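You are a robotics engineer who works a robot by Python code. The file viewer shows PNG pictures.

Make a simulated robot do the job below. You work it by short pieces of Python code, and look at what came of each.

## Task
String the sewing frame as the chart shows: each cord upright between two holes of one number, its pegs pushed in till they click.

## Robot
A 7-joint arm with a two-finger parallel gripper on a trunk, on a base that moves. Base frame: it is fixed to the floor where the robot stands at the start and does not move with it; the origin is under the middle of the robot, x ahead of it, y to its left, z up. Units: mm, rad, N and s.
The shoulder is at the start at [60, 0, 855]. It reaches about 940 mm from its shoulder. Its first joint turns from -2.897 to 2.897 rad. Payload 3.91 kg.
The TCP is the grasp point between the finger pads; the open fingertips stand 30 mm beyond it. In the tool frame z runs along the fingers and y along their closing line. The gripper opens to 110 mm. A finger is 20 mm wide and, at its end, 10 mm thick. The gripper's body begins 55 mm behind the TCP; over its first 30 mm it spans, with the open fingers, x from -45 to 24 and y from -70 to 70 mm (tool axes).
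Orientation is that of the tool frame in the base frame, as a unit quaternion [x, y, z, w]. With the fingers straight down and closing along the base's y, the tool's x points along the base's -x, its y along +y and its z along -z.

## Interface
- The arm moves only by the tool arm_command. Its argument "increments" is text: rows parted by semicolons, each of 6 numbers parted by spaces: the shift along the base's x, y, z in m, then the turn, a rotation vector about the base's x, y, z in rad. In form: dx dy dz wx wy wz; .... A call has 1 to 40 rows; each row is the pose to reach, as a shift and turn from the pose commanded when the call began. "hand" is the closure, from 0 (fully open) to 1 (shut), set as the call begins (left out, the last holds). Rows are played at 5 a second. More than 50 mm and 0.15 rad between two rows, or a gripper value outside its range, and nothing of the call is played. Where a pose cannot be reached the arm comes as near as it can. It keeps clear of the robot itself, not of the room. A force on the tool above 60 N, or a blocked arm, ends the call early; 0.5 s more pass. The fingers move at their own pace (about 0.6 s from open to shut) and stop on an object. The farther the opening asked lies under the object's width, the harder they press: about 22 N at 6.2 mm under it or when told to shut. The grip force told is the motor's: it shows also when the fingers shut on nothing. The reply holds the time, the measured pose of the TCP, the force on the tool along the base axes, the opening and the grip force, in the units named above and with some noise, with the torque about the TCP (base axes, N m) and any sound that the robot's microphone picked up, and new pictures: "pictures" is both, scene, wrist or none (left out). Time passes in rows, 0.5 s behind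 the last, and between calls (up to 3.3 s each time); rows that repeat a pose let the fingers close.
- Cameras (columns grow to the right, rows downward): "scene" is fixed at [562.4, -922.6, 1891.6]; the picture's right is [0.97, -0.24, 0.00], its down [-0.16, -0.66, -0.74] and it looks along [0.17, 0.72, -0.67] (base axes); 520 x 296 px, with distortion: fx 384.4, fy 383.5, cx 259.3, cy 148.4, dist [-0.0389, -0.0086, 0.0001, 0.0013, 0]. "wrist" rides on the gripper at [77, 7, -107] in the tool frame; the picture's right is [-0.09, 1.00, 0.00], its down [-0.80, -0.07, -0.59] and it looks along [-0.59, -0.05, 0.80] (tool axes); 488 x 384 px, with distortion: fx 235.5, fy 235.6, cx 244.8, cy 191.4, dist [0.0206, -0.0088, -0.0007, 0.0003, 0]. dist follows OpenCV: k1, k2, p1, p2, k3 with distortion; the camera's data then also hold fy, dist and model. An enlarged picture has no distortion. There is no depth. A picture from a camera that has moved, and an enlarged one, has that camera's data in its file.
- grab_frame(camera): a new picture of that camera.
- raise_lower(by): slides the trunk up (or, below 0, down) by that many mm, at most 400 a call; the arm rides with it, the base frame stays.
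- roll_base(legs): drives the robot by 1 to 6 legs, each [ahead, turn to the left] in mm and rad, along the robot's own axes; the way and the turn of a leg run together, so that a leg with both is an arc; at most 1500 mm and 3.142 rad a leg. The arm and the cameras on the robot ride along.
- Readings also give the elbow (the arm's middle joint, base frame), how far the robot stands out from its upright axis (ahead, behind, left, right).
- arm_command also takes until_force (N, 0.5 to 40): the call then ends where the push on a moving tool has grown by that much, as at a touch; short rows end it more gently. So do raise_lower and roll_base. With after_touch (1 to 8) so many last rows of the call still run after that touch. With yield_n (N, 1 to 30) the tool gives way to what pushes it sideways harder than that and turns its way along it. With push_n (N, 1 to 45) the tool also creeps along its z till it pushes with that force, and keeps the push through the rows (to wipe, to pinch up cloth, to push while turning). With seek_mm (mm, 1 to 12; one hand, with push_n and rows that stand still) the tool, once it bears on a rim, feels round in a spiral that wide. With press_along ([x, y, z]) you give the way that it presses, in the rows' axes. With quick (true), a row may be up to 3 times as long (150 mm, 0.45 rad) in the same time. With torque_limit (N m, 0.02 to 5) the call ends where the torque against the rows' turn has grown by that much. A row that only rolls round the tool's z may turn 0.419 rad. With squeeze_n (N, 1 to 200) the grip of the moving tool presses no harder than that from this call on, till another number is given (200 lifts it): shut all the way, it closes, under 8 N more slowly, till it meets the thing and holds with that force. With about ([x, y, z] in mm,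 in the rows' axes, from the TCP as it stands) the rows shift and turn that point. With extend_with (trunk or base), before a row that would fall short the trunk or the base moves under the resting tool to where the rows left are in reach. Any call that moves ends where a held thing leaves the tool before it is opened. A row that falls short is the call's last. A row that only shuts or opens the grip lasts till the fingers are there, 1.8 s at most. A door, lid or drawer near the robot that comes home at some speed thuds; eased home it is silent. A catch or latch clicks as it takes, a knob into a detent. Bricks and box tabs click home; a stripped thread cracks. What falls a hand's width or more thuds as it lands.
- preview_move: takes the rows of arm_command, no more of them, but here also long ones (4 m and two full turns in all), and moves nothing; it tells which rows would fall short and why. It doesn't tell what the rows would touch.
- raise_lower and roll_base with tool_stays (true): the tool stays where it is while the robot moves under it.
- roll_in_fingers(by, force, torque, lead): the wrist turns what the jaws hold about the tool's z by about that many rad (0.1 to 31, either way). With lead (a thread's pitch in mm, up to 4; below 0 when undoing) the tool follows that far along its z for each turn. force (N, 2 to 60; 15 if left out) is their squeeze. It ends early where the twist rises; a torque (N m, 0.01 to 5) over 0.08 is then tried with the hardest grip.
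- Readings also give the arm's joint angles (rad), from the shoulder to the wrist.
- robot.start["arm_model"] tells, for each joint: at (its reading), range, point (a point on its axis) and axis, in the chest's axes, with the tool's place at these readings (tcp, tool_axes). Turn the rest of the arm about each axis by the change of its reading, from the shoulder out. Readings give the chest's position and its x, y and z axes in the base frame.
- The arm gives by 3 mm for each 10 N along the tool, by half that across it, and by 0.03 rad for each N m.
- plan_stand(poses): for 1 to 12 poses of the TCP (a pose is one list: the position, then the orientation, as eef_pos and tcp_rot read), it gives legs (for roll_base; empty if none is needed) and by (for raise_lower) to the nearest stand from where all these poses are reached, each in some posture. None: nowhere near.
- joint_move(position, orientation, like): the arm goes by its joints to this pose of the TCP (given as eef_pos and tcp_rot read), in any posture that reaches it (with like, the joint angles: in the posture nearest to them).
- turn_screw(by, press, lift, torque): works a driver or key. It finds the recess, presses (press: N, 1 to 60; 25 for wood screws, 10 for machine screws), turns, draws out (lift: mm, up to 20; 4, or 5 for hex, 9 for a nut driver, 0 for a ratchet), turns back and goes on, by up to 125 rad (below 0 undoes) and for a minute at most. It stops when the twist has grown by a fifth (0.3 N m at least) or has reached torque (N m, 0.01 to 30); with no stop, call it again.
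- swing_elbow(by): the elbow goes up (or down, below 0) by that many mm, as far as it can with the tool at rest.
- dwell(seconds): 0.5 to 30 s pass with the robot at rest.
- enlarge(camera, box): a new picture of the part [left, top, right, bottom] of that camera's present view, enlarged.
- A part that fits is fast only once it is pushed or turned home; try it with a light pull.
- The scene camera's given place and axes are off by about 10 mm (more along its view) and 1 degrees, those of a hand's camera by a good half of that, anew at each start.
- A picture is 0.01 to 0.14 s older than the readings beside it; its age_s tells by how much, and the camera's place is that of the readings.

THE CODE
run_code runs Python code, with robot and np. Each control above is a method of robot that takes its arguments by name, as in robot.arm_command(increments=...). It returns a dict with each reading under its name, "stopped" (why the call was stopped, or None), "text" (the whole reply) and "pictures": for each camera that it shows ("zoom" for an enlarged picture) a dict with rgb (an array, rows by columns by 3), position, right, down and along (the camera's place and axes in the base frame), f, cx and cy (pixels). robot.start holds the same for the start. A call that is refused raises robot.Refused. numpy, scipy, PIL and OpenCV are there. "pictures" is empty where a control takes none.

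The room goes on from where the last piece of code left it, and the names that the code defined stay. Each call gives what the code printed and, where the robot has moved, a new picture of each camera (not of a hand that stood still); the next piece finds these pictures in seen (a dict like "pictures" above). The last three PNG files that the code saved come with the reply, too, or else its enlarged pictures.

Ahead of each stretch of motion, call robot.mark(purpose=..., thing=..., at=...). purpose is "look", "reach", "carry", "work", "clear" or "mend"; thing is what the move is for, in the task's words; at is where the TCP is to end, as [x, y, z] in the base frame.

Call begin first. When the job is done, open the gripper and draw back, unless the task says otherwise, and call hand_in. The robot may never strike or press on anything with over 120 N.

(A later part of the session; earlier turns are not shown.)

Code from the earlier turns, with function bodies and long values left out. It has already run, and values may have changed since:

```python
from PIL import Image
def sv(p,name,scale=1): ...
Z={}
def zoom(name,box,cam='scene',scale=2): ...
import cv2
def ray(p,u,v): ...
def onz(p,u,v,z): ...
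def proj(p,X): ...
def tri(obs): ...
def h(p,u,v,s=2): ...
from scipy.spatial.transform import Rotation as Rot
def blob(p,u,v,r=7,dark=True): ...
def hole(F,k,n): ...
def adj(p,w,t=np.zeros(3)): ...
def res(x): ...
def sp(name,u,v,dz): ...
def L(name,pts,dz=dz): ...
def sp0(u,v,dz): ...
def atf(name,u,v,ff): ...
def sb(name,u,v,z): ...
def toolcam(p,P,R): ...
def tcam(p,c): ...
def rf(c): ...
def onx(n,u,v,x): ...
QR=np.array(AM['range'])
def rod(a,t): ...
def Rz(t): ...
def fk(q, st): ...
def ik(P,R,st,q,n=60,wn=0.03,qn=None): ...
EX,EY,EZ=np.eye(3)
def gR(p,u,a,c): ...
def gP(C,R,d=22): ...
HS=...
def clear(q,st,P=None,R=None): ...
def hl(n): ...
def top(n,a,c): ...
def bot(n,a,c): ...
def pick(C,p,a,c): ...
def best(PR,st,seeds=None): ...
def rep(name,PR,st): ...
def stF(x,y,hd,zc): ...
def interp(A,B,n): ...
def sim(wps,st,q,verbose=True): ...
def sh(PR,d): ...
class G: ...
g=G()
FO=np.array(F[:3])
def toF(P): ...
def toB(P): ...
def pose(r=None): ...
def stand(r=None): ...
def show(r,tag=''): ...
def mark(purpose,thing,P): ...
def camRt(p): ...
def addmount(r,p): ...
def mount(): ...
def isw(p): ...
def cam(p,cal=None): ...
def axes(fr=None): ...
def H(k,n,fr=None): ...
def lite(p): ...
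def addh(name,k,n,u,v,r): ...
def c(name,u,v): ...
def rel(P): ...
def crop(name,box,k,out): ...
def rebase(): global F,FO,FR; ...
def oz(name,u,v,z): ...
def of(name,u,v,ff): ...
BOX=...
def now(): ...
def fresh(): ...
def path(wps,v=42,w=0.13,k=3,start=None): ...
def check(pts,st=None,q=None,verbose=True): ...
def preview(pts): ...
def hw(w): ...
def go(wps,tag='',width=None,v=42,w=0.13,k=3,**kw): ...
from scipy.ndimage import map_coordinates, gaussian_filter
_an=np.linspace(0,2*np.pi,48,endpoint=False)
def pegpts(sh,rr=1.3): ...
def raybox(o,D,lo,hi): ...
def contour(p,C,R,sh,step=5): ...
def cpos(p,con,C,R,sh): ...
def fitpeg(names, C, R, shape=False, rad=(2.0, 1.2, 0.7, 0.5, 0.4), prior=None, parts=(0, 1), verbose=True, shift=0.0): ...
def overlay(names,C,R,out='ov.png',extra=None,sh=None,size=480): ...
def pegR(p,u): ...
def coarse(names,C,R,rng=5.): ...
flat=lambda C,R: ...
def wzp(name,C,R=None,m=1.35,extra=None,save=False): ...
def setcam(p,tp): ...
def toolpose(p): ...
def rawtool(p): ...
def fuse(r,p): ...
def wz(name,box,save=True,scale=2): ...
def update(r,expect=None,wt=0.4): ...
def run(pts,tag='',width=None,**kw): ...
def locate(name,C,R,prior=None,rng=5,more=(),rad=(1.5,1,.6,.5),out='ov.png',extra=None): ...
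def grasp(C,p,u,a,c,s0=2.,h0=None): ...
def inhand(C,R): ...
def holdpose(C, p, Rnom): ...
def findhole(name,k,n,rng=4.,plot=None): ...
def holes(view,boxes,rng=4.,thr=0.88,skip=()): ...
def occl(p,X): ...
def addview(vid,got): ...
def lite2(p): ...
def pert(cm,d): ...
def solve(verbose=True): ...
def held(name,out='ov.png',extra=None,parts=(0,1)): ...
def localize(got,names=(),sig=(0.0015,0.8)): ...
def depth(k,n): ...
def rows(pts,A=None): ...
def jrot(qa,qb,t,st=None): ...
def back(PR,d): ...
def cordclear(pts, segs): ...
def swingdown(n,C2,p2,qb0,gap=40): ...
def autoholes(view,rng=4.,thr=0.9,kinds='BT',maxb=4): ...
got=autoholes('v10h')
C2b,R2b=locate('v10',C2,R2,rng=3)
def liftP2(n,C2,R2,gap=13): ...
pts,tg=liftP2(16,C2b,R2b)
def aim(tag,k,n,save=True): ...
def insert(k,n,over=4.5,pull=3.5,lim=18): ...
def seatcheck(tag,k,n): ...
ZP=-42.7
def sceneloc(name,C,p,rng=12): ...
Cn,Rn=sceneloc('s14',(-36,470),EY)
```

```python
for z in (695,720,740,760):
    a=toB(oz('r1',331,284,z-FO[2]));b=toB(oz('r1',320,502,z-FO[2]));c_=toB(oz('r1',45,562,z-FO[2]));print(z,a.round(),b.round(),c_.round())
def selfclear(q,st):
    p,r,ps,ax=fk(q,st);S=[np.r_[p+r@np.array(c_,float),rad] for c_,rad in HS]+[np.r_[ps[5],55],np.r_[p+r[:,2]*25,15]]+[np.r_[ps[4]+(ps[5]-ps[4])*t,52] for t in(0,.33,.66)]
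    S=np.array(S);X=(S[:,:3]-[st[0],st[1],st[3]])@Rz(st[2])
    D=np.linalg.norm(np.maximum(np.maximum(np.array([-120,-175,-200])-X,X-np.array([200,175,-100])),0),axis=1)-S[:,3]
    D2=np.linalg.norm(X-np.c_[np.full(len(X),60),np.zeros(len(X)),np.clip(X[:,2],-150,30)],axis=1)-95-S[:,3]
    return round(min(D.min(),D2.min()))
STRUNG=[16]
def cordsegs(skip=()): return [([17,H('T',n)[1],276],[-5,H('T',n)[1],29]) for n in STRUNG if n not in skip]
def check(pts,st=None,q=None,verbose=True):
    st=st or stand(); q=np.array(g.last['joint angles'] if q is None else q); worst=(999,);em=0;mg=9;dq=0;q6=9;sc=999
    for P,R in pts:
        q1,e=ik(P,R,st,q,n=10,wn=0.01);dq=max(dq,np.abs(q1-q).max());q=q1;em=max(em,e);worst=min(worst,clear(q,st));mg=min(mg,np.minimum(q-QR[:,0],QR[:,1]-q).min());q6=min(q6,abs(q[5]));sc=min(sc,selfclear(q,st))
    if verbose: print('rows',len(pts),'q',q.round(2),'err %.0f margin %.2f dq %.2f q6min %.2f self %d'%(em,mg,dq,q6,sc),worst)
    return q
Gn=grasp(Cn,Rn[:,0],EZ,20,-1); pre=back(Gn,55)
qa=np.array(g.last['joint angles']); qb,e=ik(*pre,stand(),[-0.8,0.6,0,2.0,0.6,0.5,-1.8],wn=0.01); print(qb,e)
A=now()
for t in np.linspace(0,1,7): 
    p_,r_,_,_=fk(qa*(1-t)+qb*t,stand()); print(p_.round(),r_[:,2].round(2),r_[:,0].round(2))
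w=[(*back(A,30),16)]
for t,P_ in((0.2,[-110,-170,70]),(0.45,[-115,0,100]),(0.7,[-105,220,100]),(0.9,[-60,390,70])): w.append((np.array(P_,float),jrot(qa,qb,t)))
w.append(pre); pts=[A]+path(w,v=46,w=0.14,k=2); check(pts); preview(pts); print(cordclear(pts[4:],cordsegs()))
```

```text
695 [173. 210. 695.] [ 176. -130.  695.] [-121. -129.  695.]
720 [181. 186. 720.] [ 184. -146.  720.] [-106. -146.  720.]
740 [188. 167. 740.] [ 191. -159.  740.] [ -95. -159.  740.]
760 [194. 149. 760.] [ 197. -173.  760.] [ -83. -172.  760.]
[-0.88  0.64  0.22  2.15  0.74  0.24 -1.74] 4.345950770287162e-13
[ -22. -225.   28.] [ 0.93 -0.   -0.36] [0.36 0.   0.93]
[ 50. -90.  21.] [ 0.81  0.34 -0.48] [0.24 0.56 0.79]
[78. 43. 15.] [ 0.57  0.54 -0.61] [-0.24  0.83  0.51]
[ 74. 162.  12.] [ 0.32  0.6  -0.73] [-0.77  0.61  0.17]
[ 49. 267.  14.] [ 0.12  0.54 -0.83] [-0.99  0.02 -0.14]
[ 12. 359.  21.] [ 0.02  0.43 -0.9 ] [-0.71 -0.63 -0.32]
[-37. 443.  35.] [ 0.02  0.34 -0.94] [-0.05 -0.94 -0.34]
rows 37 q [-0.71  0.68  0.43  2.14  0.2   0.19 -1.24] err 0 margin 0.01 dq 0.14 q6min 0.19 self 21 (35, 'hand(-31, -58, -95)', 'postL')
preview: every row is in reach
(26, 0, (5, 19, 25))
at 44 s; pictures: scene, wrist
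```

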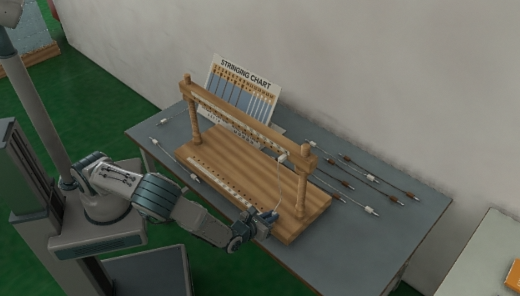

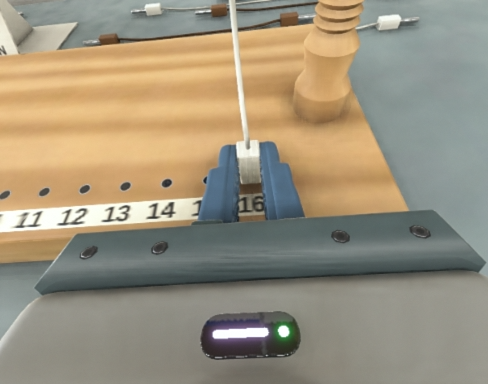

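```python
def slerp(Ra,Rb,t): return Rot.from_rotvec(Rot.from_matrix(Rb@Ra.T).as_rotvec()*t).as_matrix()@Ra
Gn=grasp(Cn,Rn[:,0],EZ,25,1); pre=back(Gn,55)
qb,e=ik(*pre,stand(),[-0.8,0.6,0,2.0,0.6,0.5,1.2],wn=0.01); print(qb,e)
w=[(*back(A,30),16)]
for t,P_ in((0.3,[-90,-150,65]),(0.6,[-70,10,90]),(0.85,[-55,220,100]),(0.97,[-45,390,75])): w.append((np.array(P_,float),slerp(A[1],pre[1],t)))
w.append(pre); pts=[A]+path(w,v=46,w=0.14,k=2); q=check(pts); preview(pts); print(cordclear(pts[4:],cordsegs()))
w=[(*back(A,30),16)]
for t,P_ in((0.3,[-90,-150,65]),(0.6,[-70,10,90]),(0.85,[-55,220,100]),(0.97,[-45,390,75])): w.append((np.array(P_,float),jrot(qa,qb,t)))
w.append(pre); pts2=[A]+path(w,v=46,w=0.14,k=2); q=check(pts2); preview(pts2); print(cordclear(pts2[4:],cordsegs()))
```

```text
[-0.73  0.67  0.35  2.18  1.    0.2   1.08] 9.215251680378081e-12
rows 22 q [-0.71  0.67  0.37  2.18  0.96  0.2   1.11] err 0 margin 0.07 dq 0.19 q6min 0.20 self 54 (28, 'hand(-31, 58, -95)', 'postL')
preview: every row is in reach
(28, 0, (5, 19, 25))
rows 23 q [-0.65  0.69  0.43  2.18  0.79  0.16  1.26] err 0 margin 0.17 dq 0.19 q6min 0.16 self 61 (24, 'hand(10, 58, -95)', 'postL')
preview: every row is in reach
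(25, 0, (5, 19, 25))
at 44 s; pictures: scene, wrist
```

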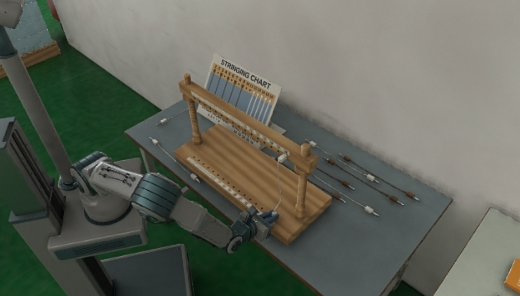

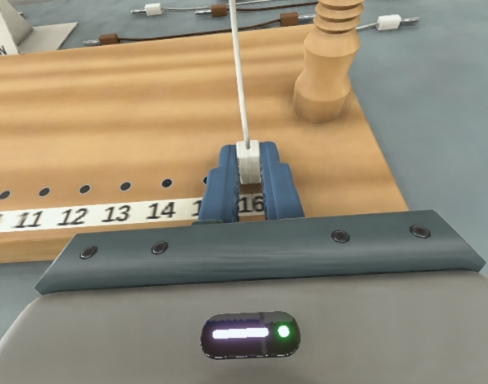

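```python
w=[(*back(A,30),16)]
for t,P_ in((0.3,[-90,-150,65]),(0.6,[-75,10,90]),(0.85,[-68,220,100]),(0.97,[-52,390,75])): w.append((np.array(P_,float),jrot(qa,qb,t)))
w.append(pre); pts=[A]+path(w,v=44,w=0.14,k=2); q=check(pts)
mark('reach','peg of the second white cord',Gn[0]); r=run(pts,'to Wc',width=26)
Cn,Rn=locate('v13',Cn,Rn,flat,rng=6)
zoom('s15',[225,195,311.7,244.3])
```

```text
rows 24 q [-0.66  0.69  0.43  2.18  0.81  0.17  1.24] err 0 margin 0.13 dq 0.18 q6min 0.17 self 49 (31, 'hand(-31, 58, -95)', 'postL')
to Wc t 50.4 P [-36.8 436.6  38.1] z [0.017, 0.425, -0.905] x [0.049, 0.904, 0.425] Fo [ 0.1 -0.2  0.5] w 26.1 0.0 q [-0.65  0.68  0.43  2.18  0.77  0.18  1.28] stop None
   >> joints allow a turn about the tool's z of: [2.094, -6.283]
   off [0.41 0.33 4.84] [0.13 0.29 0.13] elbow [-140.  210.  531.] chest z 258
C [-36.24 468.99 -41.67] axis [0.051, 0.999, -0.0] y [-0.999, 0.051, -0.0] sd [0.02 0.04 0.34] [0.2 0.2 0.1] rms 0.24  shifts []
   in tool [-4.76 -0.65 85.88] [0.91 0.   0.42]
s15 (295, 520, 3) {'f': 2284.8, 'cx': 206.2, 'cy': -278.0}
at 50 s; pictures: scene, wrist, ov.png, s15.png
```

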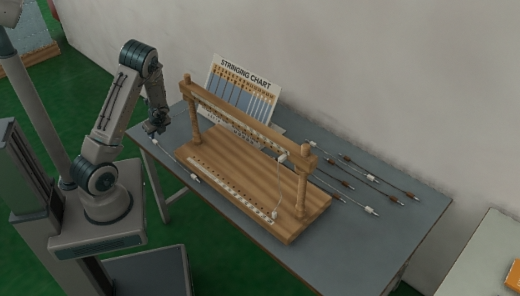

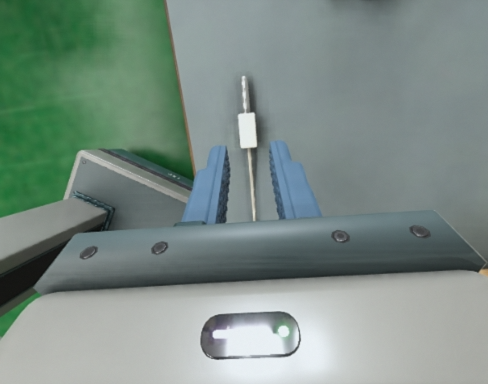

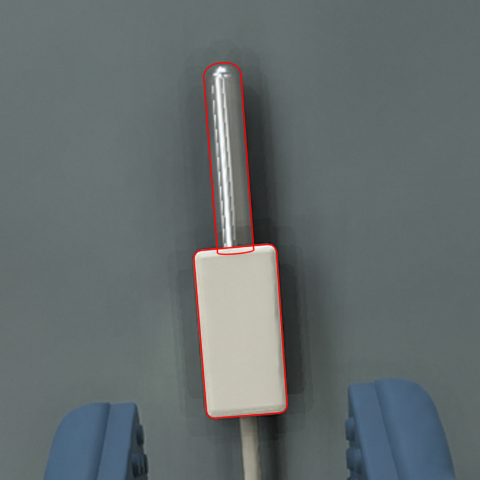

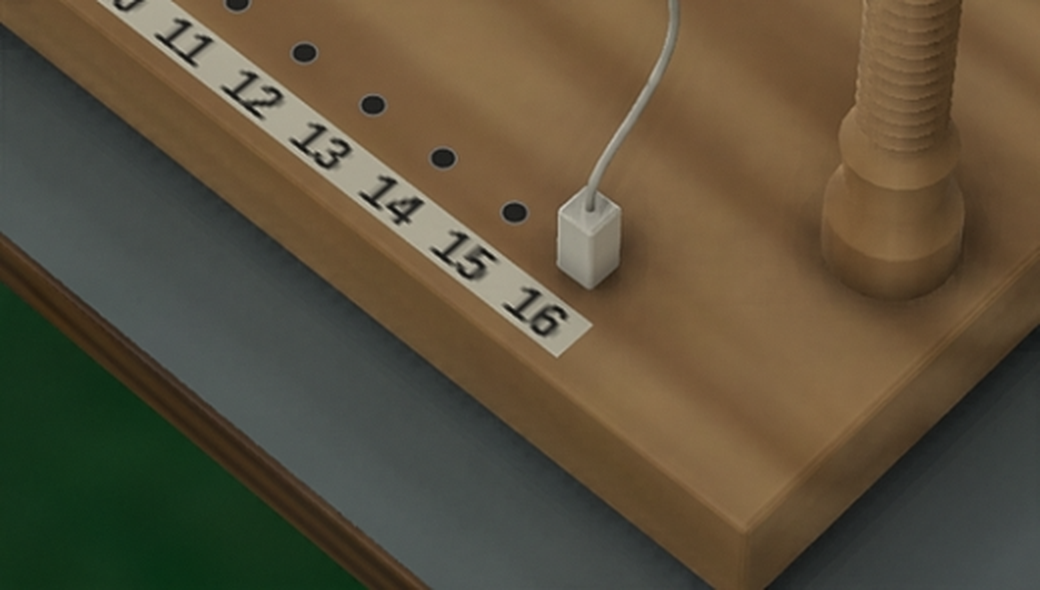

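```python
Cn[2]=-42.1; Gn=grasp(Cn,Rn[:,0],EZ,25,1,s0=1.5)
r=go([Gn],'onto peg',v=22,k=2)
Cn,Rn=locate('v14',Cn,Rn,flat,rng=3); print(grasp(Cn,Rn[:,0],EZ,25,1,s0=1.5)[0]-now()[0])
inhand(Cn,Rn); g.hC[1]=0; A=now()
def yawed(C,yaw,a,c):
    p=Rz(np.radians(yaw))@EX; return holdpose(C,p,gR(p,EZ,a,c))
def topw(n,gap,a,c,dz=0): return holdpose(H('T',n)-axes()[:,0]*(44+gap)+EZ*dz,axes()[:,0],axes()@gR(EX,EZ,a,c))
w=[(A[0]+[-3,-5,30],A[1]),yawed([-66,370,150],80,25,1),yawed([-64,215,275],60,25,1),yawed([-60,120,298],40,25,1),yawed([-52,-150,298],5,25,1),(*topw(15,52,25,1,6),22),(*topw(15,30,25,1),12),(*topw(15,14,25,1),12)]
pts=[A,A]+path(w,v=40,k=5); check(pts); preview(pts)
```

```text
onto peg t 51.6 P [-36.  455.7 -16.5] z [0.019, 0.419, -0.908] x [0.045, 0.906, 0.42] Fo [-1.  -1.2  3.2] w 25.9 0.1 q [-0.65  0.86  0.49  2.12  0.78  0.04  1.24] stop None
   >> joints allow a turn about the tool's z of: [3.84, -6.283]
   off [ 0.35 -2.24 -0.45] [-0.23  0.08  0.1 ] elbow [-95. 216. 479.] chest z 257
C [-35.55 469.55 -41.33] axis [0.051, 0.999, 0.0] y [-0.999, 0.051, -0.0] sd [0.02 0.04 0.25] [0.2 0.2 0.1] rms 0.28  shifts []
   in tool [ 1.72  0.36 28.34] [0.91 0.   0.42]
[0.43 2.24 1.1 ]
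rows 33 q [ 0.08  0.28 -0.31  1.77  0.55  0.9   1.91] err 0 margin 0.20 dq 0.12 q6min 0.05 self 91 (40, 'hand(-31, 58, -95)', 'postL')
preview: every row is in reach
at 52 s; pictures: scene, wrist, ov.png
```

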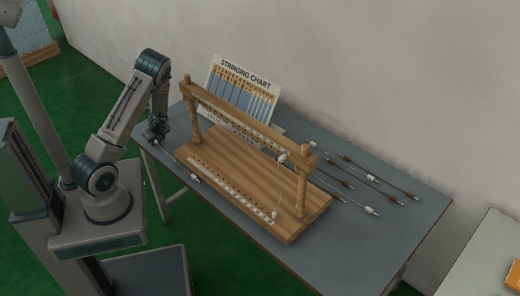

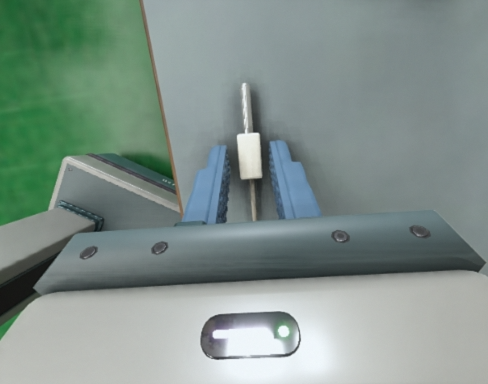

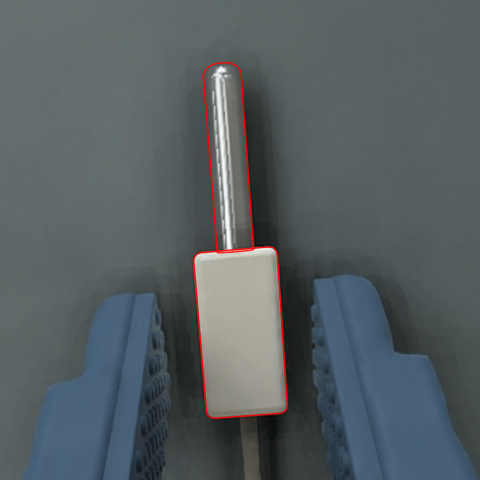

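```python
A=now(); A1=(A[0]+[0.4,2.0,2.2],A[1]); g.hC=A[1].T@(Cn-(A[0]+[0.4,2.0,1.2])); g.hC[1]=0
w=[(A1[0]+[-3,-5,30],A[1]),yawed([-66,370,150],80,25,1),yawed([-64,215,275],60,25,1),yawed([-60,120,298],40,25,1),yawed([-52,-150,298],5,25,1),(*topw(15,52,25,1,6),22),(*topw(15,30,25,1),12),(*topw(15,15,25,1),12)]
pts=[A1,A1,A1]+path(w,v=40,k=5,start=A1)
mark('carry','second white cord to top hole 15',pts[-1][0]); r=run(pts,'carry',width=0)
wz('v15z',[150,20,340,170]); zoom('s16',[215,125,330,245])
```

```text
carry t 58.5 P [ -25.2 -191.9  301.1] z [0.426, -0.008, -0.905] x [0.905, 0.005, 0.426] Fo [ 0.2  1.3 -0.7] w 13.4 21.8 q [ 0.12  0.27 -0.26  1.78  0.54  0.88  1.92] stop None
   >> joints allow a turn about the tool's z of: [1.222, -6.283]
   off [-2.07  2.54 -0.94] [-0.53 -0.39  0.03] elbow [-303.   78.  616.] chest z 258
s16 (295, 520, 3) {'f': 940.5, 'cx': 227.6, 'cy': 57.4}
at 60 s; pictures: scene, wrist, v15z.png, s16.png
```

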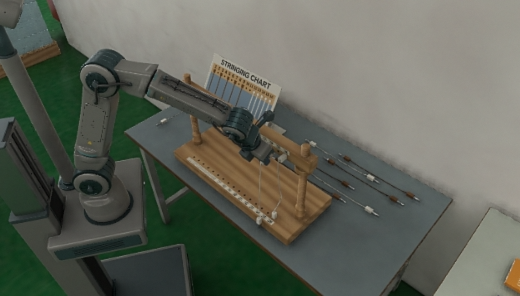

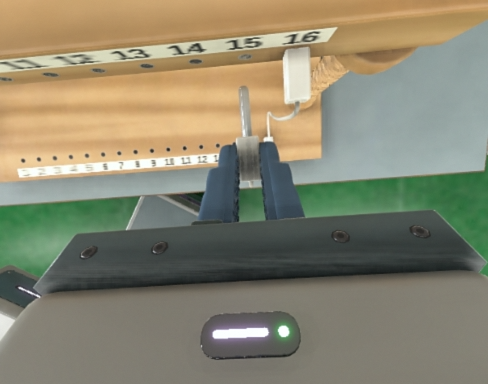

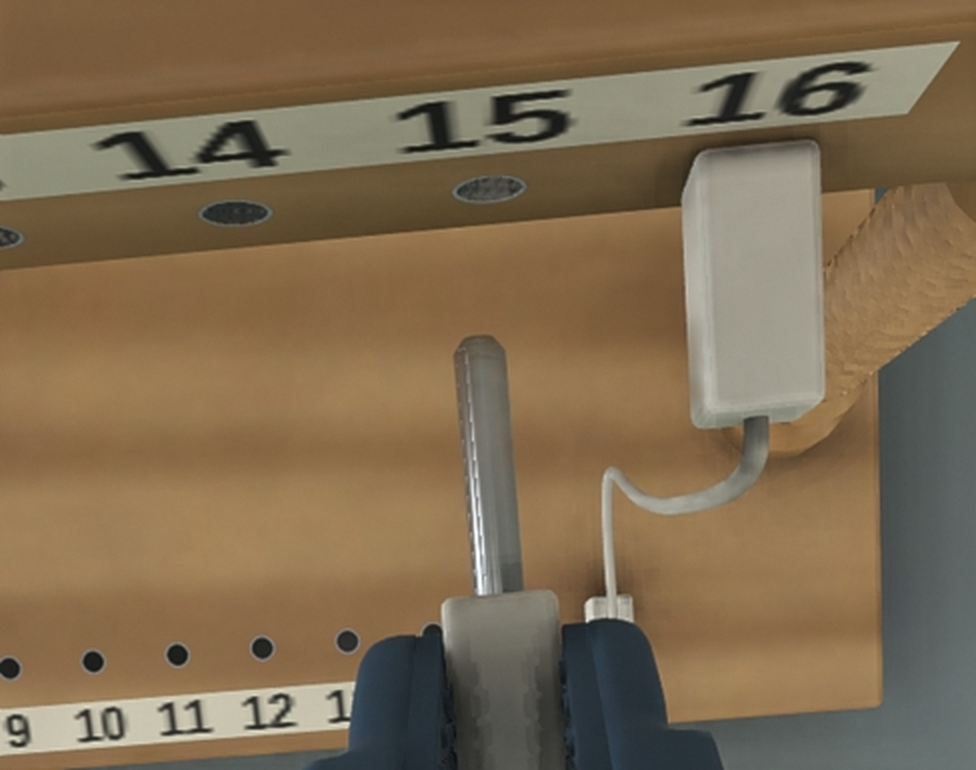

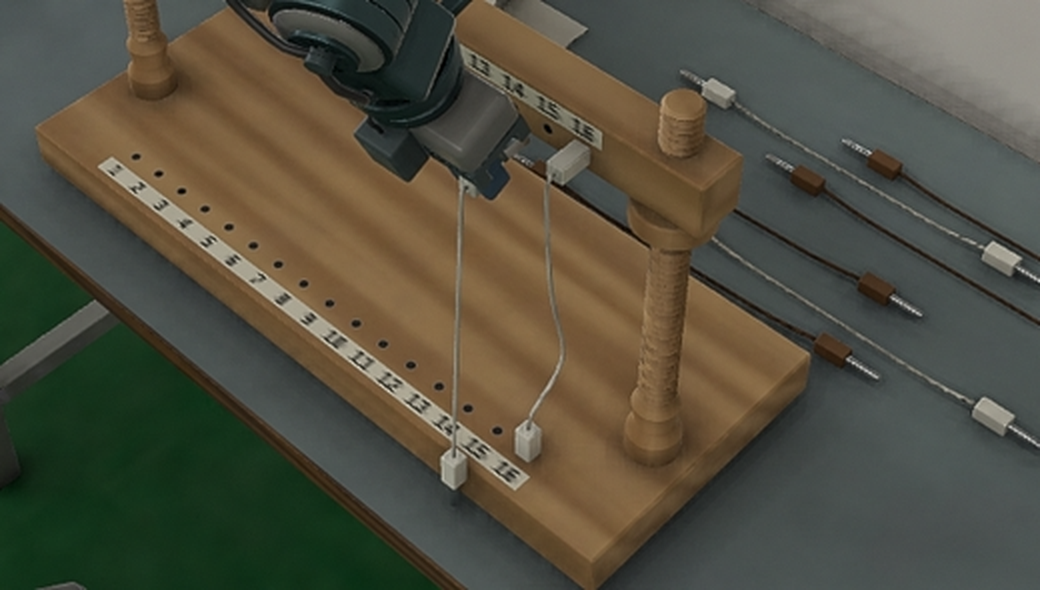

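```python
def findhole(name,k,n,rng=4.,plot=None):
    p=Z[name];cm=cam(p);Hc=H(k,n);Ax=axes();e1=Ax[:,1];e2=Ax[:,0] if k=='B' else Ax[:,2]
    D=Hc-cm['position'];nrm=np.cross(e1,e2);sg=abs(D@nrm)/np.linalg.norm(D);graz=sg<0.45
    gs=0.25;r2=rng*(2.5 if graz else 1);ax=np.arange(-rng-6.5,rng+6.51,gs);bx=np.arange(-r2-6.5,r2+6.51,gs);A,B=np.meshgrid(ax,bx)
    X=Hc+A.reshape(-1,1)*e1+B.reshape(-1,1)*e2;uv=proj(cm,X);Hh,Ww=p['rgb'].shape[:2]
    u0=proj(cm,Hc)[0]
    if not(0<u0[0]<Ww and 0<u0[1]<Hh) or D@cm['along']<20: return None
    rgb=np.asarray(p['rgb']).astype(np.float32)
    src=(rgb[...,0]-rgb[...,2])/(rgb.sum(2)+30) if graz else np.sqrt(rgb[...,0]+5)
    im=map_coordinates(src,[uv[:,1],uv[:,0]],order=1,mode='nearest').reshape(A.shape).astype(np.float32)
    t=np.arange(-6,6.01,gs);rr=np.hypot(*np.meshgrid(t,t));T=np.clip((rr-(4.0 if graz else 3.45))/(1.4 if graz else 0.8)+.5,0,1).astype(np.float32)
    cc=cv2.matchTemplate(im,T,cv2.TM_CCOEFF_NORMED);j,i=np.unravel_index(cc.argmax(),cc.shape)
    if min(i,j)==0 or i==cc.shape[1]-1 or j==cc.shape[0]-1: return None
    sub=lambda a,b,c_:0.5*(a-c_)/(a-2*b+c_)
    a=ax[0]+6+(i+sub(*cc[j,i-1:i+2]))*gs;b=bx[0]+6+(j+sub(*cc[j-1:j+2,i]))*gs
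    Xh=Hc+a*e1+b*e2;ring=Xh+4.2*(np.outer(np.cos(_an[::6]),e1)+np.outer(np.sin(_an[::6]),e2));ur=proj(cm,ring)
    if ur.min()<0 or ur[:,0].max()>Ww-1 or ur[:,1].max()>Hh-1 or occl(p,ring).any(): return None
    return Xh,float(cc.max()),proj(cm,Xh)[0],(round(a,2),round(b,2))
gotT=autoholes('v15t',kinds='T',thr=0.85); gotB=autoholes('v15b',kinds='B',maxb=2); got=gotT+gotB
addview('v15',got); s=solve(); localize(got)
Cs=H('T',16)-14*EX; Cs2,Rs2=locate('v15n',Cs,pegR(EX,EZ),flat,rng=2,out='ov2.png'); print('neighbour bias',Cs2-Cs)
print('expected',g.hC)
C,R=held('v15',extra=[H('T',15)]); print(H('T',15)-(C+44*R[:,0]))
```

```text
holes [('T15', 0.92, 0.19, -1.47), ('T14', 0.95, 0.5, -1.32), ('T13', 0.94, 0.73, -1.29), ('T12', 0.94, 1.08, -1.52), ('T11', 0.93, 1.24, -1.4)]
   holes [('B13', 0.97, 0.13, -1.34), ('B12', 0.98, 0.09, -1.32), ('B11', 0.98, 0.1, -1.28), ('B10', 0.98, 0.09, -1.22), ('B9', 0.98, 0.04, -1.17), ('B8', 0.97, 0.0, -1.11), ('B7', 0.97, -0.04, -1.05), ('B6', 0.97, -0.07, -0.99), ('B5', 0.97, -0.11, -0.95), ('B4', 0.96, -0.17, -0.9)]
w [0.19 0.16 0.15] [-3.08  4.82  1.03] sd [0.09 0.05 0.08] [0.21 0.34 0.53]  s [-0.97 -0.23  0.94] [ 0.1 -4.2  7.8]
fr [-0.33  0.07  1.59] -0.072 [ 47.68 274.56  30.  ] sd [0.51 0.32 0.56 0.   0.42 0.35 0.01] rms 0.32
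views {'v6': [-0.4, -0.1, -0.0], 'v7': [-0.1, 0.1, 0.6], 'v9': [-0.0, -0.0, -0.1], 'v10': [-0.2, 0.2, -0.1], 'v11': [-0.1, -0.0, -0.4], 'v15': [0.3, -0.1, -0.0]}
   localized: shift [ 0.4  -0.11 -0.02] [ 0.02 -0.04  0.03] rms 0.35
C [  33.51 -225.09  274.94] axis [1.0, -0.001, 0.0] y [0.001, 1.0, -0.001] sd [0.07 0.05 0.24] [0.2 0.2 0.1] rms 0.24  shifts []
   in tool [41.56 32.4  48.89] [0.91 0.   0.42]
neighbour bias [ 0.43 -0.1  -1.21]
expected [-0.61  0.   28.58]
C [ -12.86 -192.76  273.72] axis [1.0, 0.009, 0.018] y [-0.009, 1.0, -0.012] sd [0.06 0.08 0.49] [0.3 0.6 0.1] rms 1.14  shifts []
   in tool [-0.75 -0.   30.01] [ 0.91 -0.01  0.41] tip [  31.13 -192.37  274.5 ]
[15.98 -2.62  1.65]
at 60 s; pictures: ov2.png, ov.png
```

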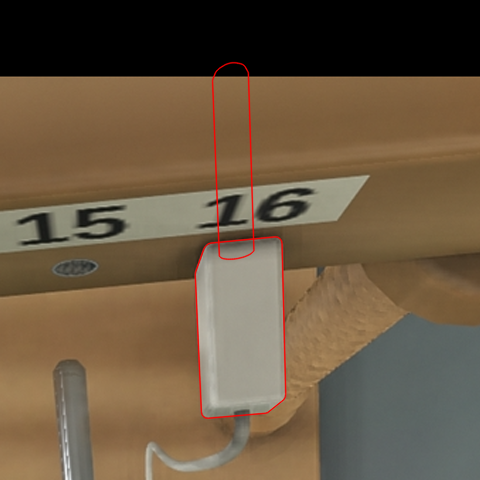

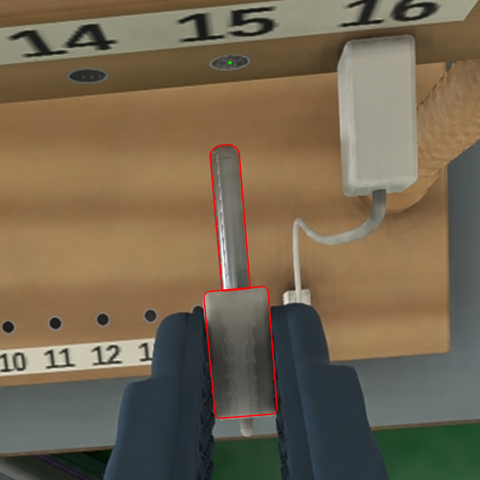

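```python
SH=np.array([28.,14.,30.,6.3])
C_,R_=fitpeg(['v15n'],Cs2,Rs2,shape=True,parts=(0,),prior=lambda C,R:np.r_[flat(C,R),(C[2]-(Cs[2]-0.1))/0.02],rad=(.8,.5,.4)); SH[:2]=g.sh[:2]
C_,R_=fitpeg(['v14'],Cn,Rn,parts=(0,),prior=flat,rad=(.8,.5,.4)); zc=C_[2]
C_,R_=fitpeg(['v14'],C_,R_,shape=True,prior=lambda C,R:np.r_[flat(C,R),(C[2]-zc)/0.02],rad=(.5,.4,.3))
overlay(['v14'],C_,R_,'ov2.png',sh=g.sh,size=800)
P14,R14=toolpose(Z['v14']); print('in tool v14',R14.T@(C_-P14))
for nm,C0 in (('v5',[-55.4,-367.7,-42.7]),('v2a',[-51.9,-299.3,-42.8])): fitpeg([nm],C0,pegR(-EY,EZ),parts=(0,),prior=flat,rad=(1,.6,.4))
```

```text
C [  33.24 -224.88  276.05] axis [1.0, -0.001, 0.0] y [0.001, 1.0, 0.0] sd [0.03 0.02 0.02] [0.2 0.2 0.1] rms 0.23 [27.85 13.88 30.    6.3 ] shifts []
C [-35.38 469.66 -40.13] axis [0.051, 0.999, 0.0] y [-0.999, 0.051, 0.0] sd [0.02 0.04 0.26] [0.2 0.2 0.1] rms 0.30  shifts []
C [-35.38 469.67 -40.13] axis [0.051, 0.999, -0.0] y [-0.999, 0.051, -0.0] sd [0.02 0.04 0.02] [0.2 0.2 0.1] rms 0.27 [27.74 13.91 29.94  6.23] shifts []
in tool v14 [ 2.32  0.6  27.27]
C [ -54.71 -367.42  -41.2 ] axis [0.002, -1.0, -0.014] y [1.0, 0.002, -0.0] sd [0.02 0.17 0.16] [0.3 0.1 0.1] rms 0.56  shifts []
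C [ -51.33 -299.66  -41.16] axis [0.001, -1.0, 0.001] y [1.0, 0.001, 0.013] sd [0.01 0.06 0.29] [0.2 0.2 0.1] rms 0.50  shifts []
at 60 s; pictures: ov2.png
```

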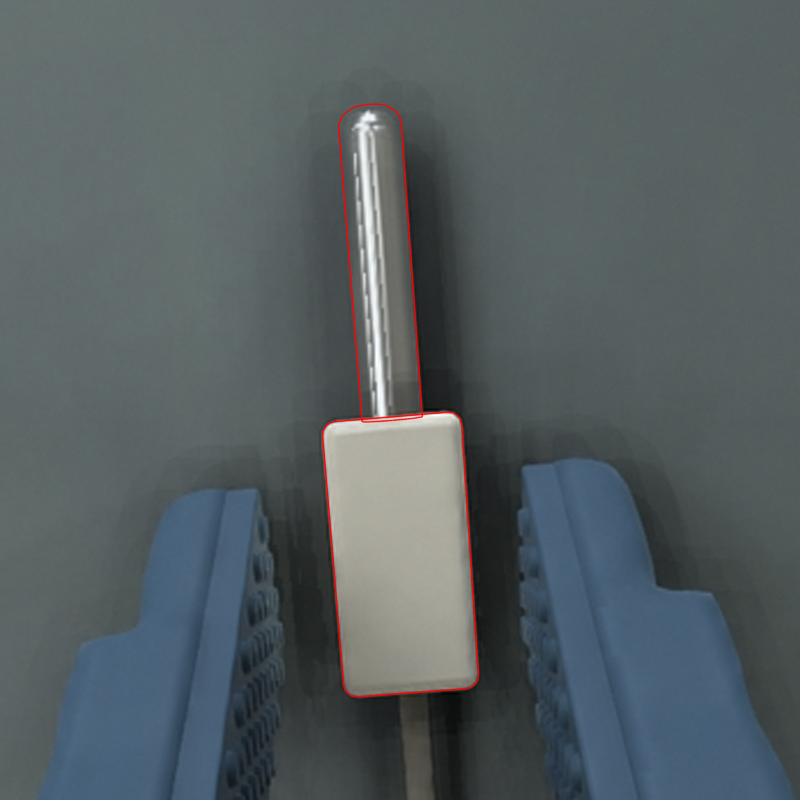

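```python
SH=np.array([27.85,13.93,30.05,6.25]); ZP=-41.0
def held(name,out='ov.png',extra=None,parts=(0,1),tilt=None):
    P,Rt=now();C=P+Rt@g.hC;R=Rt@g.hR; a0=g.hR[:,0].copy() if tilt is None else tilt; sg=0.03 if tilt is None else 0.002
    if name not in Z: wzp(name,C,R,m=1.4,extra=extra)
    pr=lambda C1,R1: np.r_[(Rt.T@R1[:,0])[1]/0.01,(Rt.T@R1[:,2])[1]/0.004,np.cross(Rt.T@R1[:,0],a0)[1]/sg]
    C,R=fitpeg([name],C,R,parts=(0,),prior=pr,rad=(1.2,.8,.5),verbose=False)
    C,R=fitpeg([name],C,R,parts=parts,prior=pr,rad=(.6,.4,.3)); overlay([name],C,R,out,extra=extra,size=640); inhand(C,R)
    print('   in tool',g.hC.round(2),g.hR[:,0].round(3),'tip',(C+44*R[:,0]).round(2)); return C,R
C_,R_=fitpeg(['v14'],C_,R_,prior=flat,rad=(.5,.4,.3)); print('v14 in tool',R14.T@(C_-P14))
g.tilt=R14.T@R_[:,0]; g.hR=R14.T@R_; g.hC=np.array([-0.4,0,28.6])
C,R=held('v15',extra=[H('T',15)],tilt=g.tilt); print(H('T',15)-(C+44*R[:,0]))
```

```text
C [-35.39 469.64 -40.48] axis [0.051, 0.999, 0.0] y [-0.999, 0.051, -0.0] sd [0.02 0.04 0.25] [0.2 0.2 0.1] rms 0.29  shifts []
v14 in tool [ 2.15  0.59 27.58]
C [ -12.91 -192.76  274.62] axis [1.0, 0.008, 0.007] y [-0.008, 1.0, -0.012] sd [0.05 0.08 0.34] [0.3 0.1 0.1] rms 1.15  shifts []
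   in tool [-0.41 -0.   29.18] [ 0.91 -0.01  0.42] tip [  31.09 -192.39  274.94]
[16.02 -2.6   1.21]
at 60 s; pictures: ov.png
```

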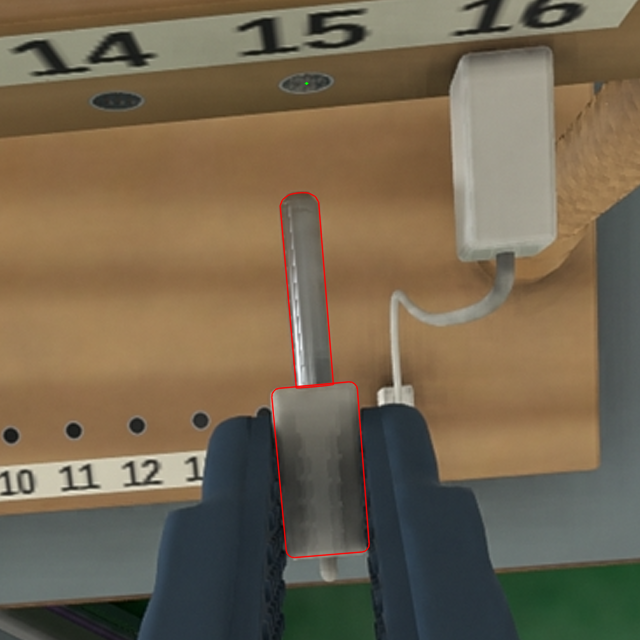

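```python
_contour=contour; g.nosides=False
def contour(p,C,R,sh,step=5):
    con=_contour(p,C,R,sh,step)
    if g.nosides:
        P,Rt=toolpose(p)
        con=[o for o in con if o[0]==1 or abs((Rt.T@(o[5]-P))[1])<6.0 or abs((Rt.T@(o[5]-P))[0])>11.5]
    return con
g.nosides=True; g.hC=np.array([-0.4,0,28.4])
C,R=held('v15',extra=[H('T',15)],tilt=g.tilt); print(H('T',15)-(C+44*R[:,0])); g.nosides=False
im=np.asarray(Z['v15']['rgb']).astype(np.uint8); Image.fromarray(im).resize((1464,1155),Image.BICUBIC).save('a.png')
```

```text
C [ -12.89 -192.8   274.45] axis [1.0, 0.01, 0.007] y [-0.01, 1.0, -0.012] sd [0.05 0.09 0.34] [0.3 0.1 0.2] rms 1.10  shifts []
   in tool [-0.46  0.04 29.34] [ 0.91 -0.01  0.42] tip [  31.11 -192.37  274.77]
[16.   -2.62  1.37]
at 60 s; pictures: ov.png, a.png
```

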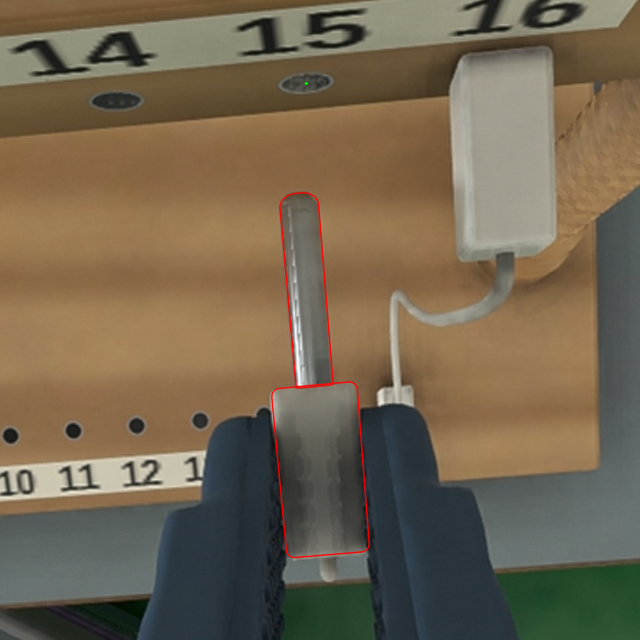

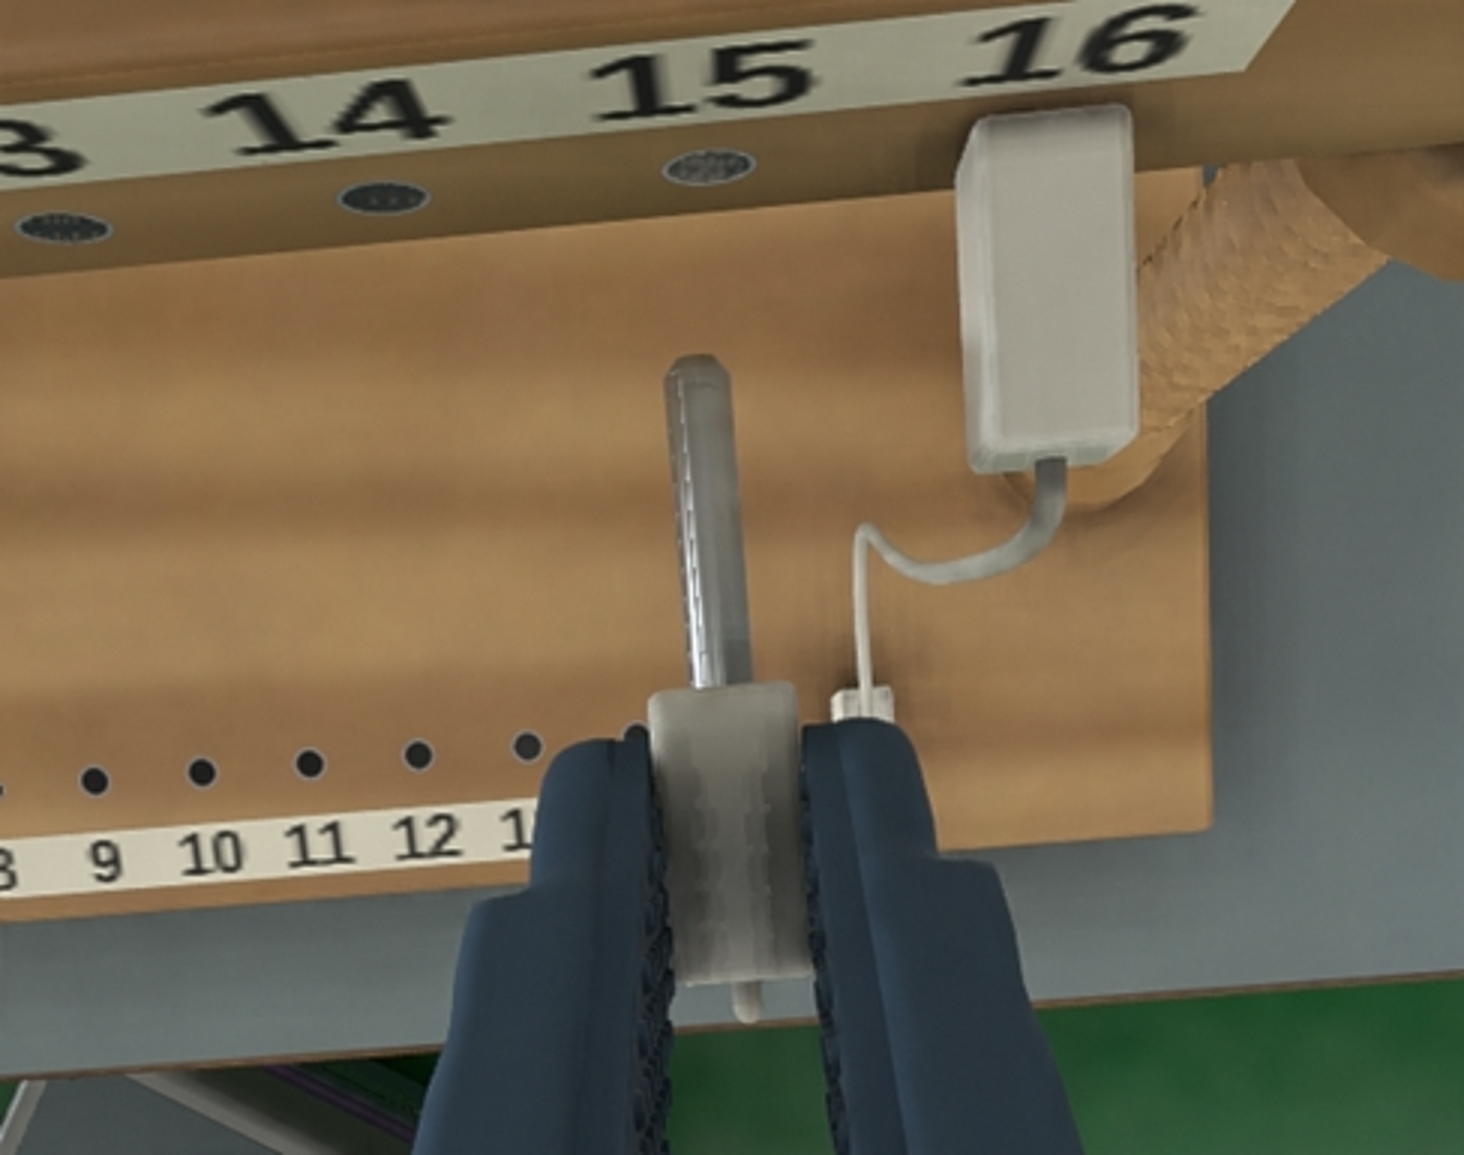

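```python
g.hC=np.array([-0.25,0.03,28.6])
def insert(k,n,over=4.5,pull=None,lim=15,a=None,c=None):
    pull=pull or (3.5 if k=='T' else 2.3)
    d=axes()[:,0] if k=='T' else -EZ; Hh=H(k,n); Rt=now()[1]
    y=axes()[:,1]*np.sign(Rt[:,1]@axes()[:,1]); Rt=Rot.from_rotvec(np.cross(Rt[:,1],y)).as_matrix()@Rt
    at=lambda dep: holdpose(Hh-d*(44-dep),d,Rt)
    cur=(now()[0]+now()[1]@(g.hC+44*g.hR[:,0])-Hh)@d
    mark('work','push the peg into %s hole %d'%('top' if k=='T' else 'base',n),at(30)[0])
    ds=list(np.linspace(cur,-3,max(2,int(np.ceil((-3-cur)/4.5)))+1)[1:])+[0,3,7,12,17,22,26,30,30+over,30+over,30.5,30-pull]
    pts=[at(x) for x in ds]
    r=run(pts,'insert %s%d'%(k,n),until_force=lim); g.tp=g.meas; setcam(g.img,g.tp); depth(k,n)
    g.cmd=None if r['stopped'] else pts[-1]
    return r
r=insert('T',15)
if not r['stopped']: seatcheck('v16','T',15)
```

```text
insert T15 t 63.0 P [  20.4 -195.1  301. ] z [0.411, -0.0, -0.911] x [0.911, -0.01, 0.411] Fo [ 3.1  1.4 -4.7] w 13.4 22.2 q [ 0.07  0.36 -0.25  1.66  0.52  0.91  2.02] stop None
   >> joints allow a turn about the tool's z of: [1.047, -6.109] | heard: snap
   off [ 2.95 -0.43 -1.62] [0.17 0.49 0.04] elbow [-276.   62.  599.] chest z 257
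   depth 29.2 lateral [-0.   -0.31 -2.09]
   holes [('B12', 0.97, -0.36, -1.5), ('B11', 0.98, -0.43, -1.48), ('B10', 0.98, -0.45, -1.44), ('B9', 0.98, -0.48, -1.4), ('B8', 0.97, -0.55, -1.37)]
   localized: shift [1.07 0.23 0.14] [ 0.03 -0.07 -0.  ] rms 0.40
   seat depth 30.46
at 63 s; pictures: scene, wrist, ov.png
```

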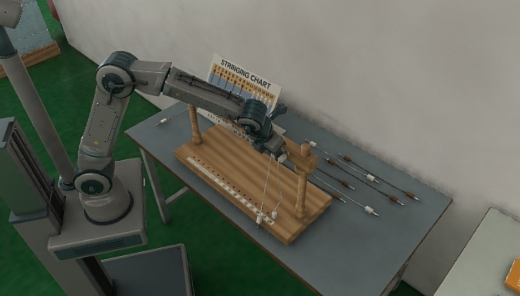

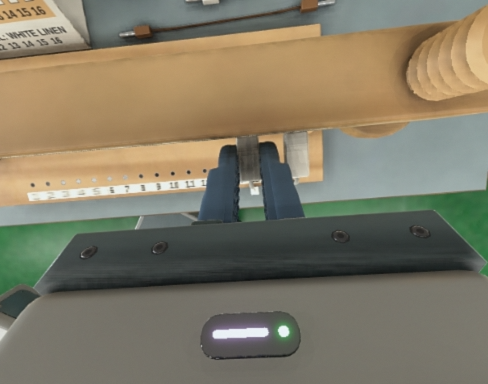

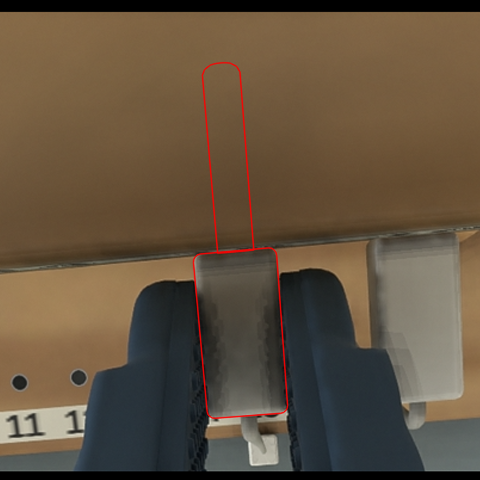

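```python
def run(pts,tag='',width=None,**kw):
    if width is not None: kw['hand']=hw(width)
    A=getattr(g,'cmd',None) or now(); g.cmd=None
    r=robot.arm_command(increments=rows(pts,A),pictures='wrist',**kw)
    d=np.linalg.norm(pts[-1][0]-A[0]); update(r,pts[-1],0.4 if d<40 else 0.15)
    show(r,tag); print('   off',(g.meas[0]-pts[-1][0]).round(2),(Rot.from_matrix(g.meas[1]@pts[-1][1].T).as_rotvec()*57.3).round(2),'elbow',toF(r['elbow']).round(0),'chest z %.0f'%stand()[3])
    return r
BOX['toppegs']=([15,-235,266],[48,235,286]); BOX['bar']=([47,-320,262],[92,320,307]); BOX['table']=([-89,-652,-140],[577,652,-48]); BOX['board']=([-37,-319,-54],[220,319,2])
BLO=np.array([b[0] for b in BOX.values()],float);BHI=np.array([b[1] for b in BOX.values()],float);BN=list(BOX)
P2P=np.array([-0.178,0,-0.984])
def p2nom(n): return np.array([-44.4,H('B',n)[1],3.5])
def downB(n,C2=None,gap=38):
    A=now(); C2=p2nom(n) if C2 is None else C2; Gp=grasp(C2,P2P,-EX,20,-1,s0=0,h0=-4.3); pre=back(Gp,gap); l=H('T',n)[1]
    w=[(A[0]+[-18,0,12],A[1],14)]
    for t,f_,z in((0.15,-55,290),(0.5,-95,200),(0.85,-115,95)): w.append((np.array([f_,l,z]),slerp(A[1],pre[1],t)))
    w.append(pre); return [A]+path(w,v=42,w=0.12,k=2),Gp
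zoom('s17',[225,195,311.7,244.3]); R2=pegR(P2P,-EX)
def sceneP2(n):
    R2=pegR(P2P,-EX); C0=p2nom(n); C=coarse(['s17'],C0,R2,14)
    return fitpeg(['s17'],C,R2,parts=(0,),prior=lambda C,R:np.r_[(C[0]+44.4)/0.5,R[1,0]/0.05])
C2,R2=sceneP2(15); overlay(['s17'],C2,R2,'ov2.png')
pts,Gp=downB(15); check(pts); preview(pts); print(cordclear(pts[5:],cordsegs()+[([17,-195,276],[-40,-195,15])]))
```

```text
s17 (295, 520, 3) {'f': 2284.8, 'cx': 206.2, 'cy': -278.0}
C [ -44.39 -193.67    3.12] axis [-0.177, -0.002, -0.984] y [0.003, -1.0, 0.002] sd [0.48 0.49 0.95] [0.6 0.7 1.4] rms 0.17  shifts []
rows 13 q [0.69 0.84 0.01 2.19 1.83 1.   0.13] err 0 margin 0.33 dq 0.30 q6min 0.74 self 119 (38, 'hand(10, 58, -69)', 'postR')
preview: every row is in reach
(36, 7, (5, 19, 25))
at 63 s; pictures: scene, wrist, s17.png, ov2.png
```

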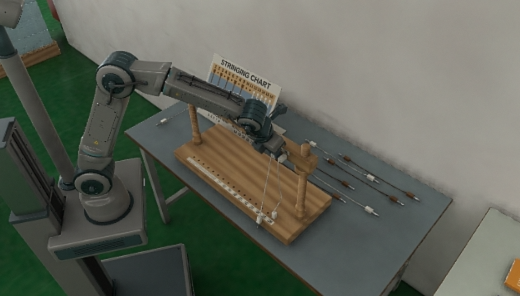

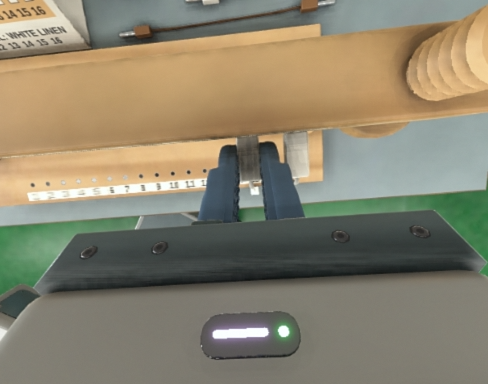

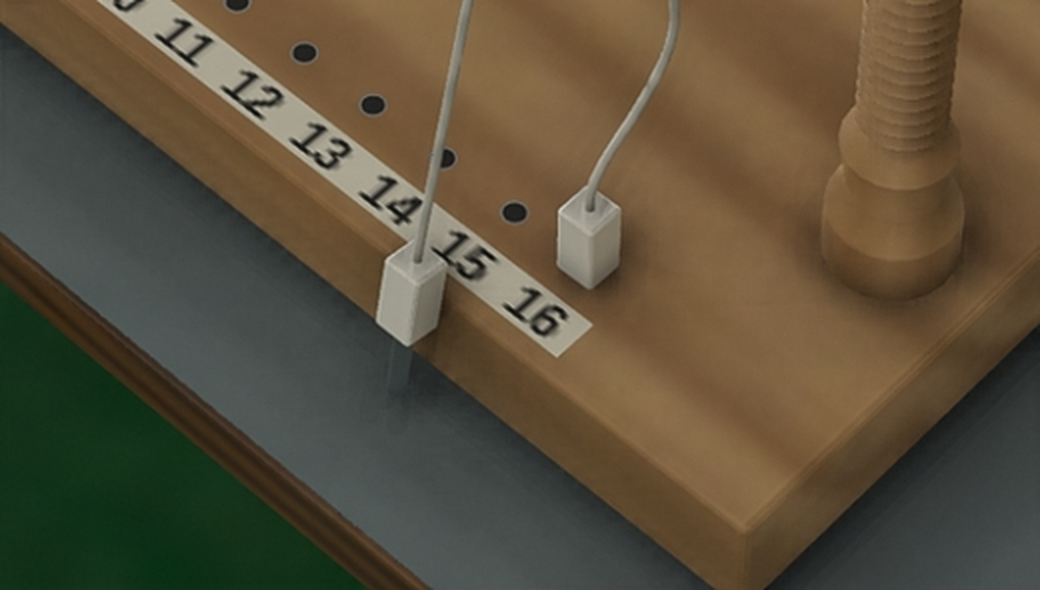

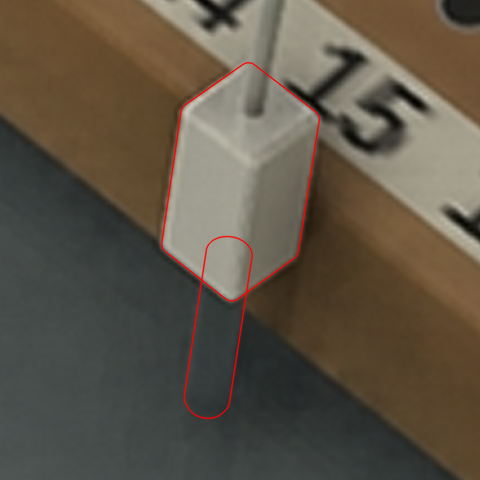

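```python
def downB(n,C2=None,gap=36):
    A=now(); C2=p2nom(n) if C2 is None else C2; Gp=grasp(C2,P2P,-EX,20,-1,s0=0,h0=-4.3); pre=back(Gp,gap); l=H('T',n)[1]
    w=[(A[0]+[-18,0,12],A[1],14)]
    for t,f_,z in((0.15,-55,290),(0.5,-95,200),(0.85,-115,95)): w.append((np.array([f_,l,z]),slerp(A[1],pre[1],t)))
    w.append(pre); return [A]+path(w,v=34,w=0.12,k=2),Gp
pts,Gp=downB(15,C2)
mark('reach','lower peg of the white cord at 15',Gp[0]); r=run(pts,'down',width=20)
def lookP2(tag,C2,R2,rng=6):
    got=autoholes(tag+'h',kinds='B',maxb=3); addview(tag,got); localize(got); return locate(tag,C2,R2,rng=rng)
C2,R2=lookP2('v17',C2,R2)
```

```text
down t 67.0 P [ -95.8 -194.8   36.6] z [0.861, 0.006, -0.509] x [0.509, -0.007, 0.861] Fo [ 0.3 -0.2 -0.1] w 20.2 0.1 q [ 0.64  0.84 -0.03  2.18  1.84  1.02  0.15] stop None
   >> joints allow a turn about the tool's z of: [2.967, -3.665]
   off [ 1.   -0.85  0.9 ] [0.52 0.29 0.02] elbow [-294. -118.  484.] chest z 257
   holes [('B14', 0.97, 0.31, 0.47), ('B13', 0.96, 0.38, 0.43), ('B12', 0.96, 0.39, 0.32), ('B11', 0.96, 0.52, 0.4), ('B10', 0.96, 0.6, 0.37), ('B9', 0.95, 0.66, 0.3), ('B8', 0.96, 0.7, 0.25)]
   localized: shift [-0.07 -0.15 -0.37] [ 0.01  0.01 -0.04] rms 0.24
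C [ -45.08 -193.8     4.83] axis [-0.151, 0.007, -0.988] y [-0.005, -1.0, -0.006] sd [0.18 0.02 0.24] [0.1 0.4 0.2] rms 0.59  shifts []
   in tool [-0.76 -0.48 60.04] [-0.93  0.    0.37]
at 67 s; pictures: scene, wrist, ov.png
```

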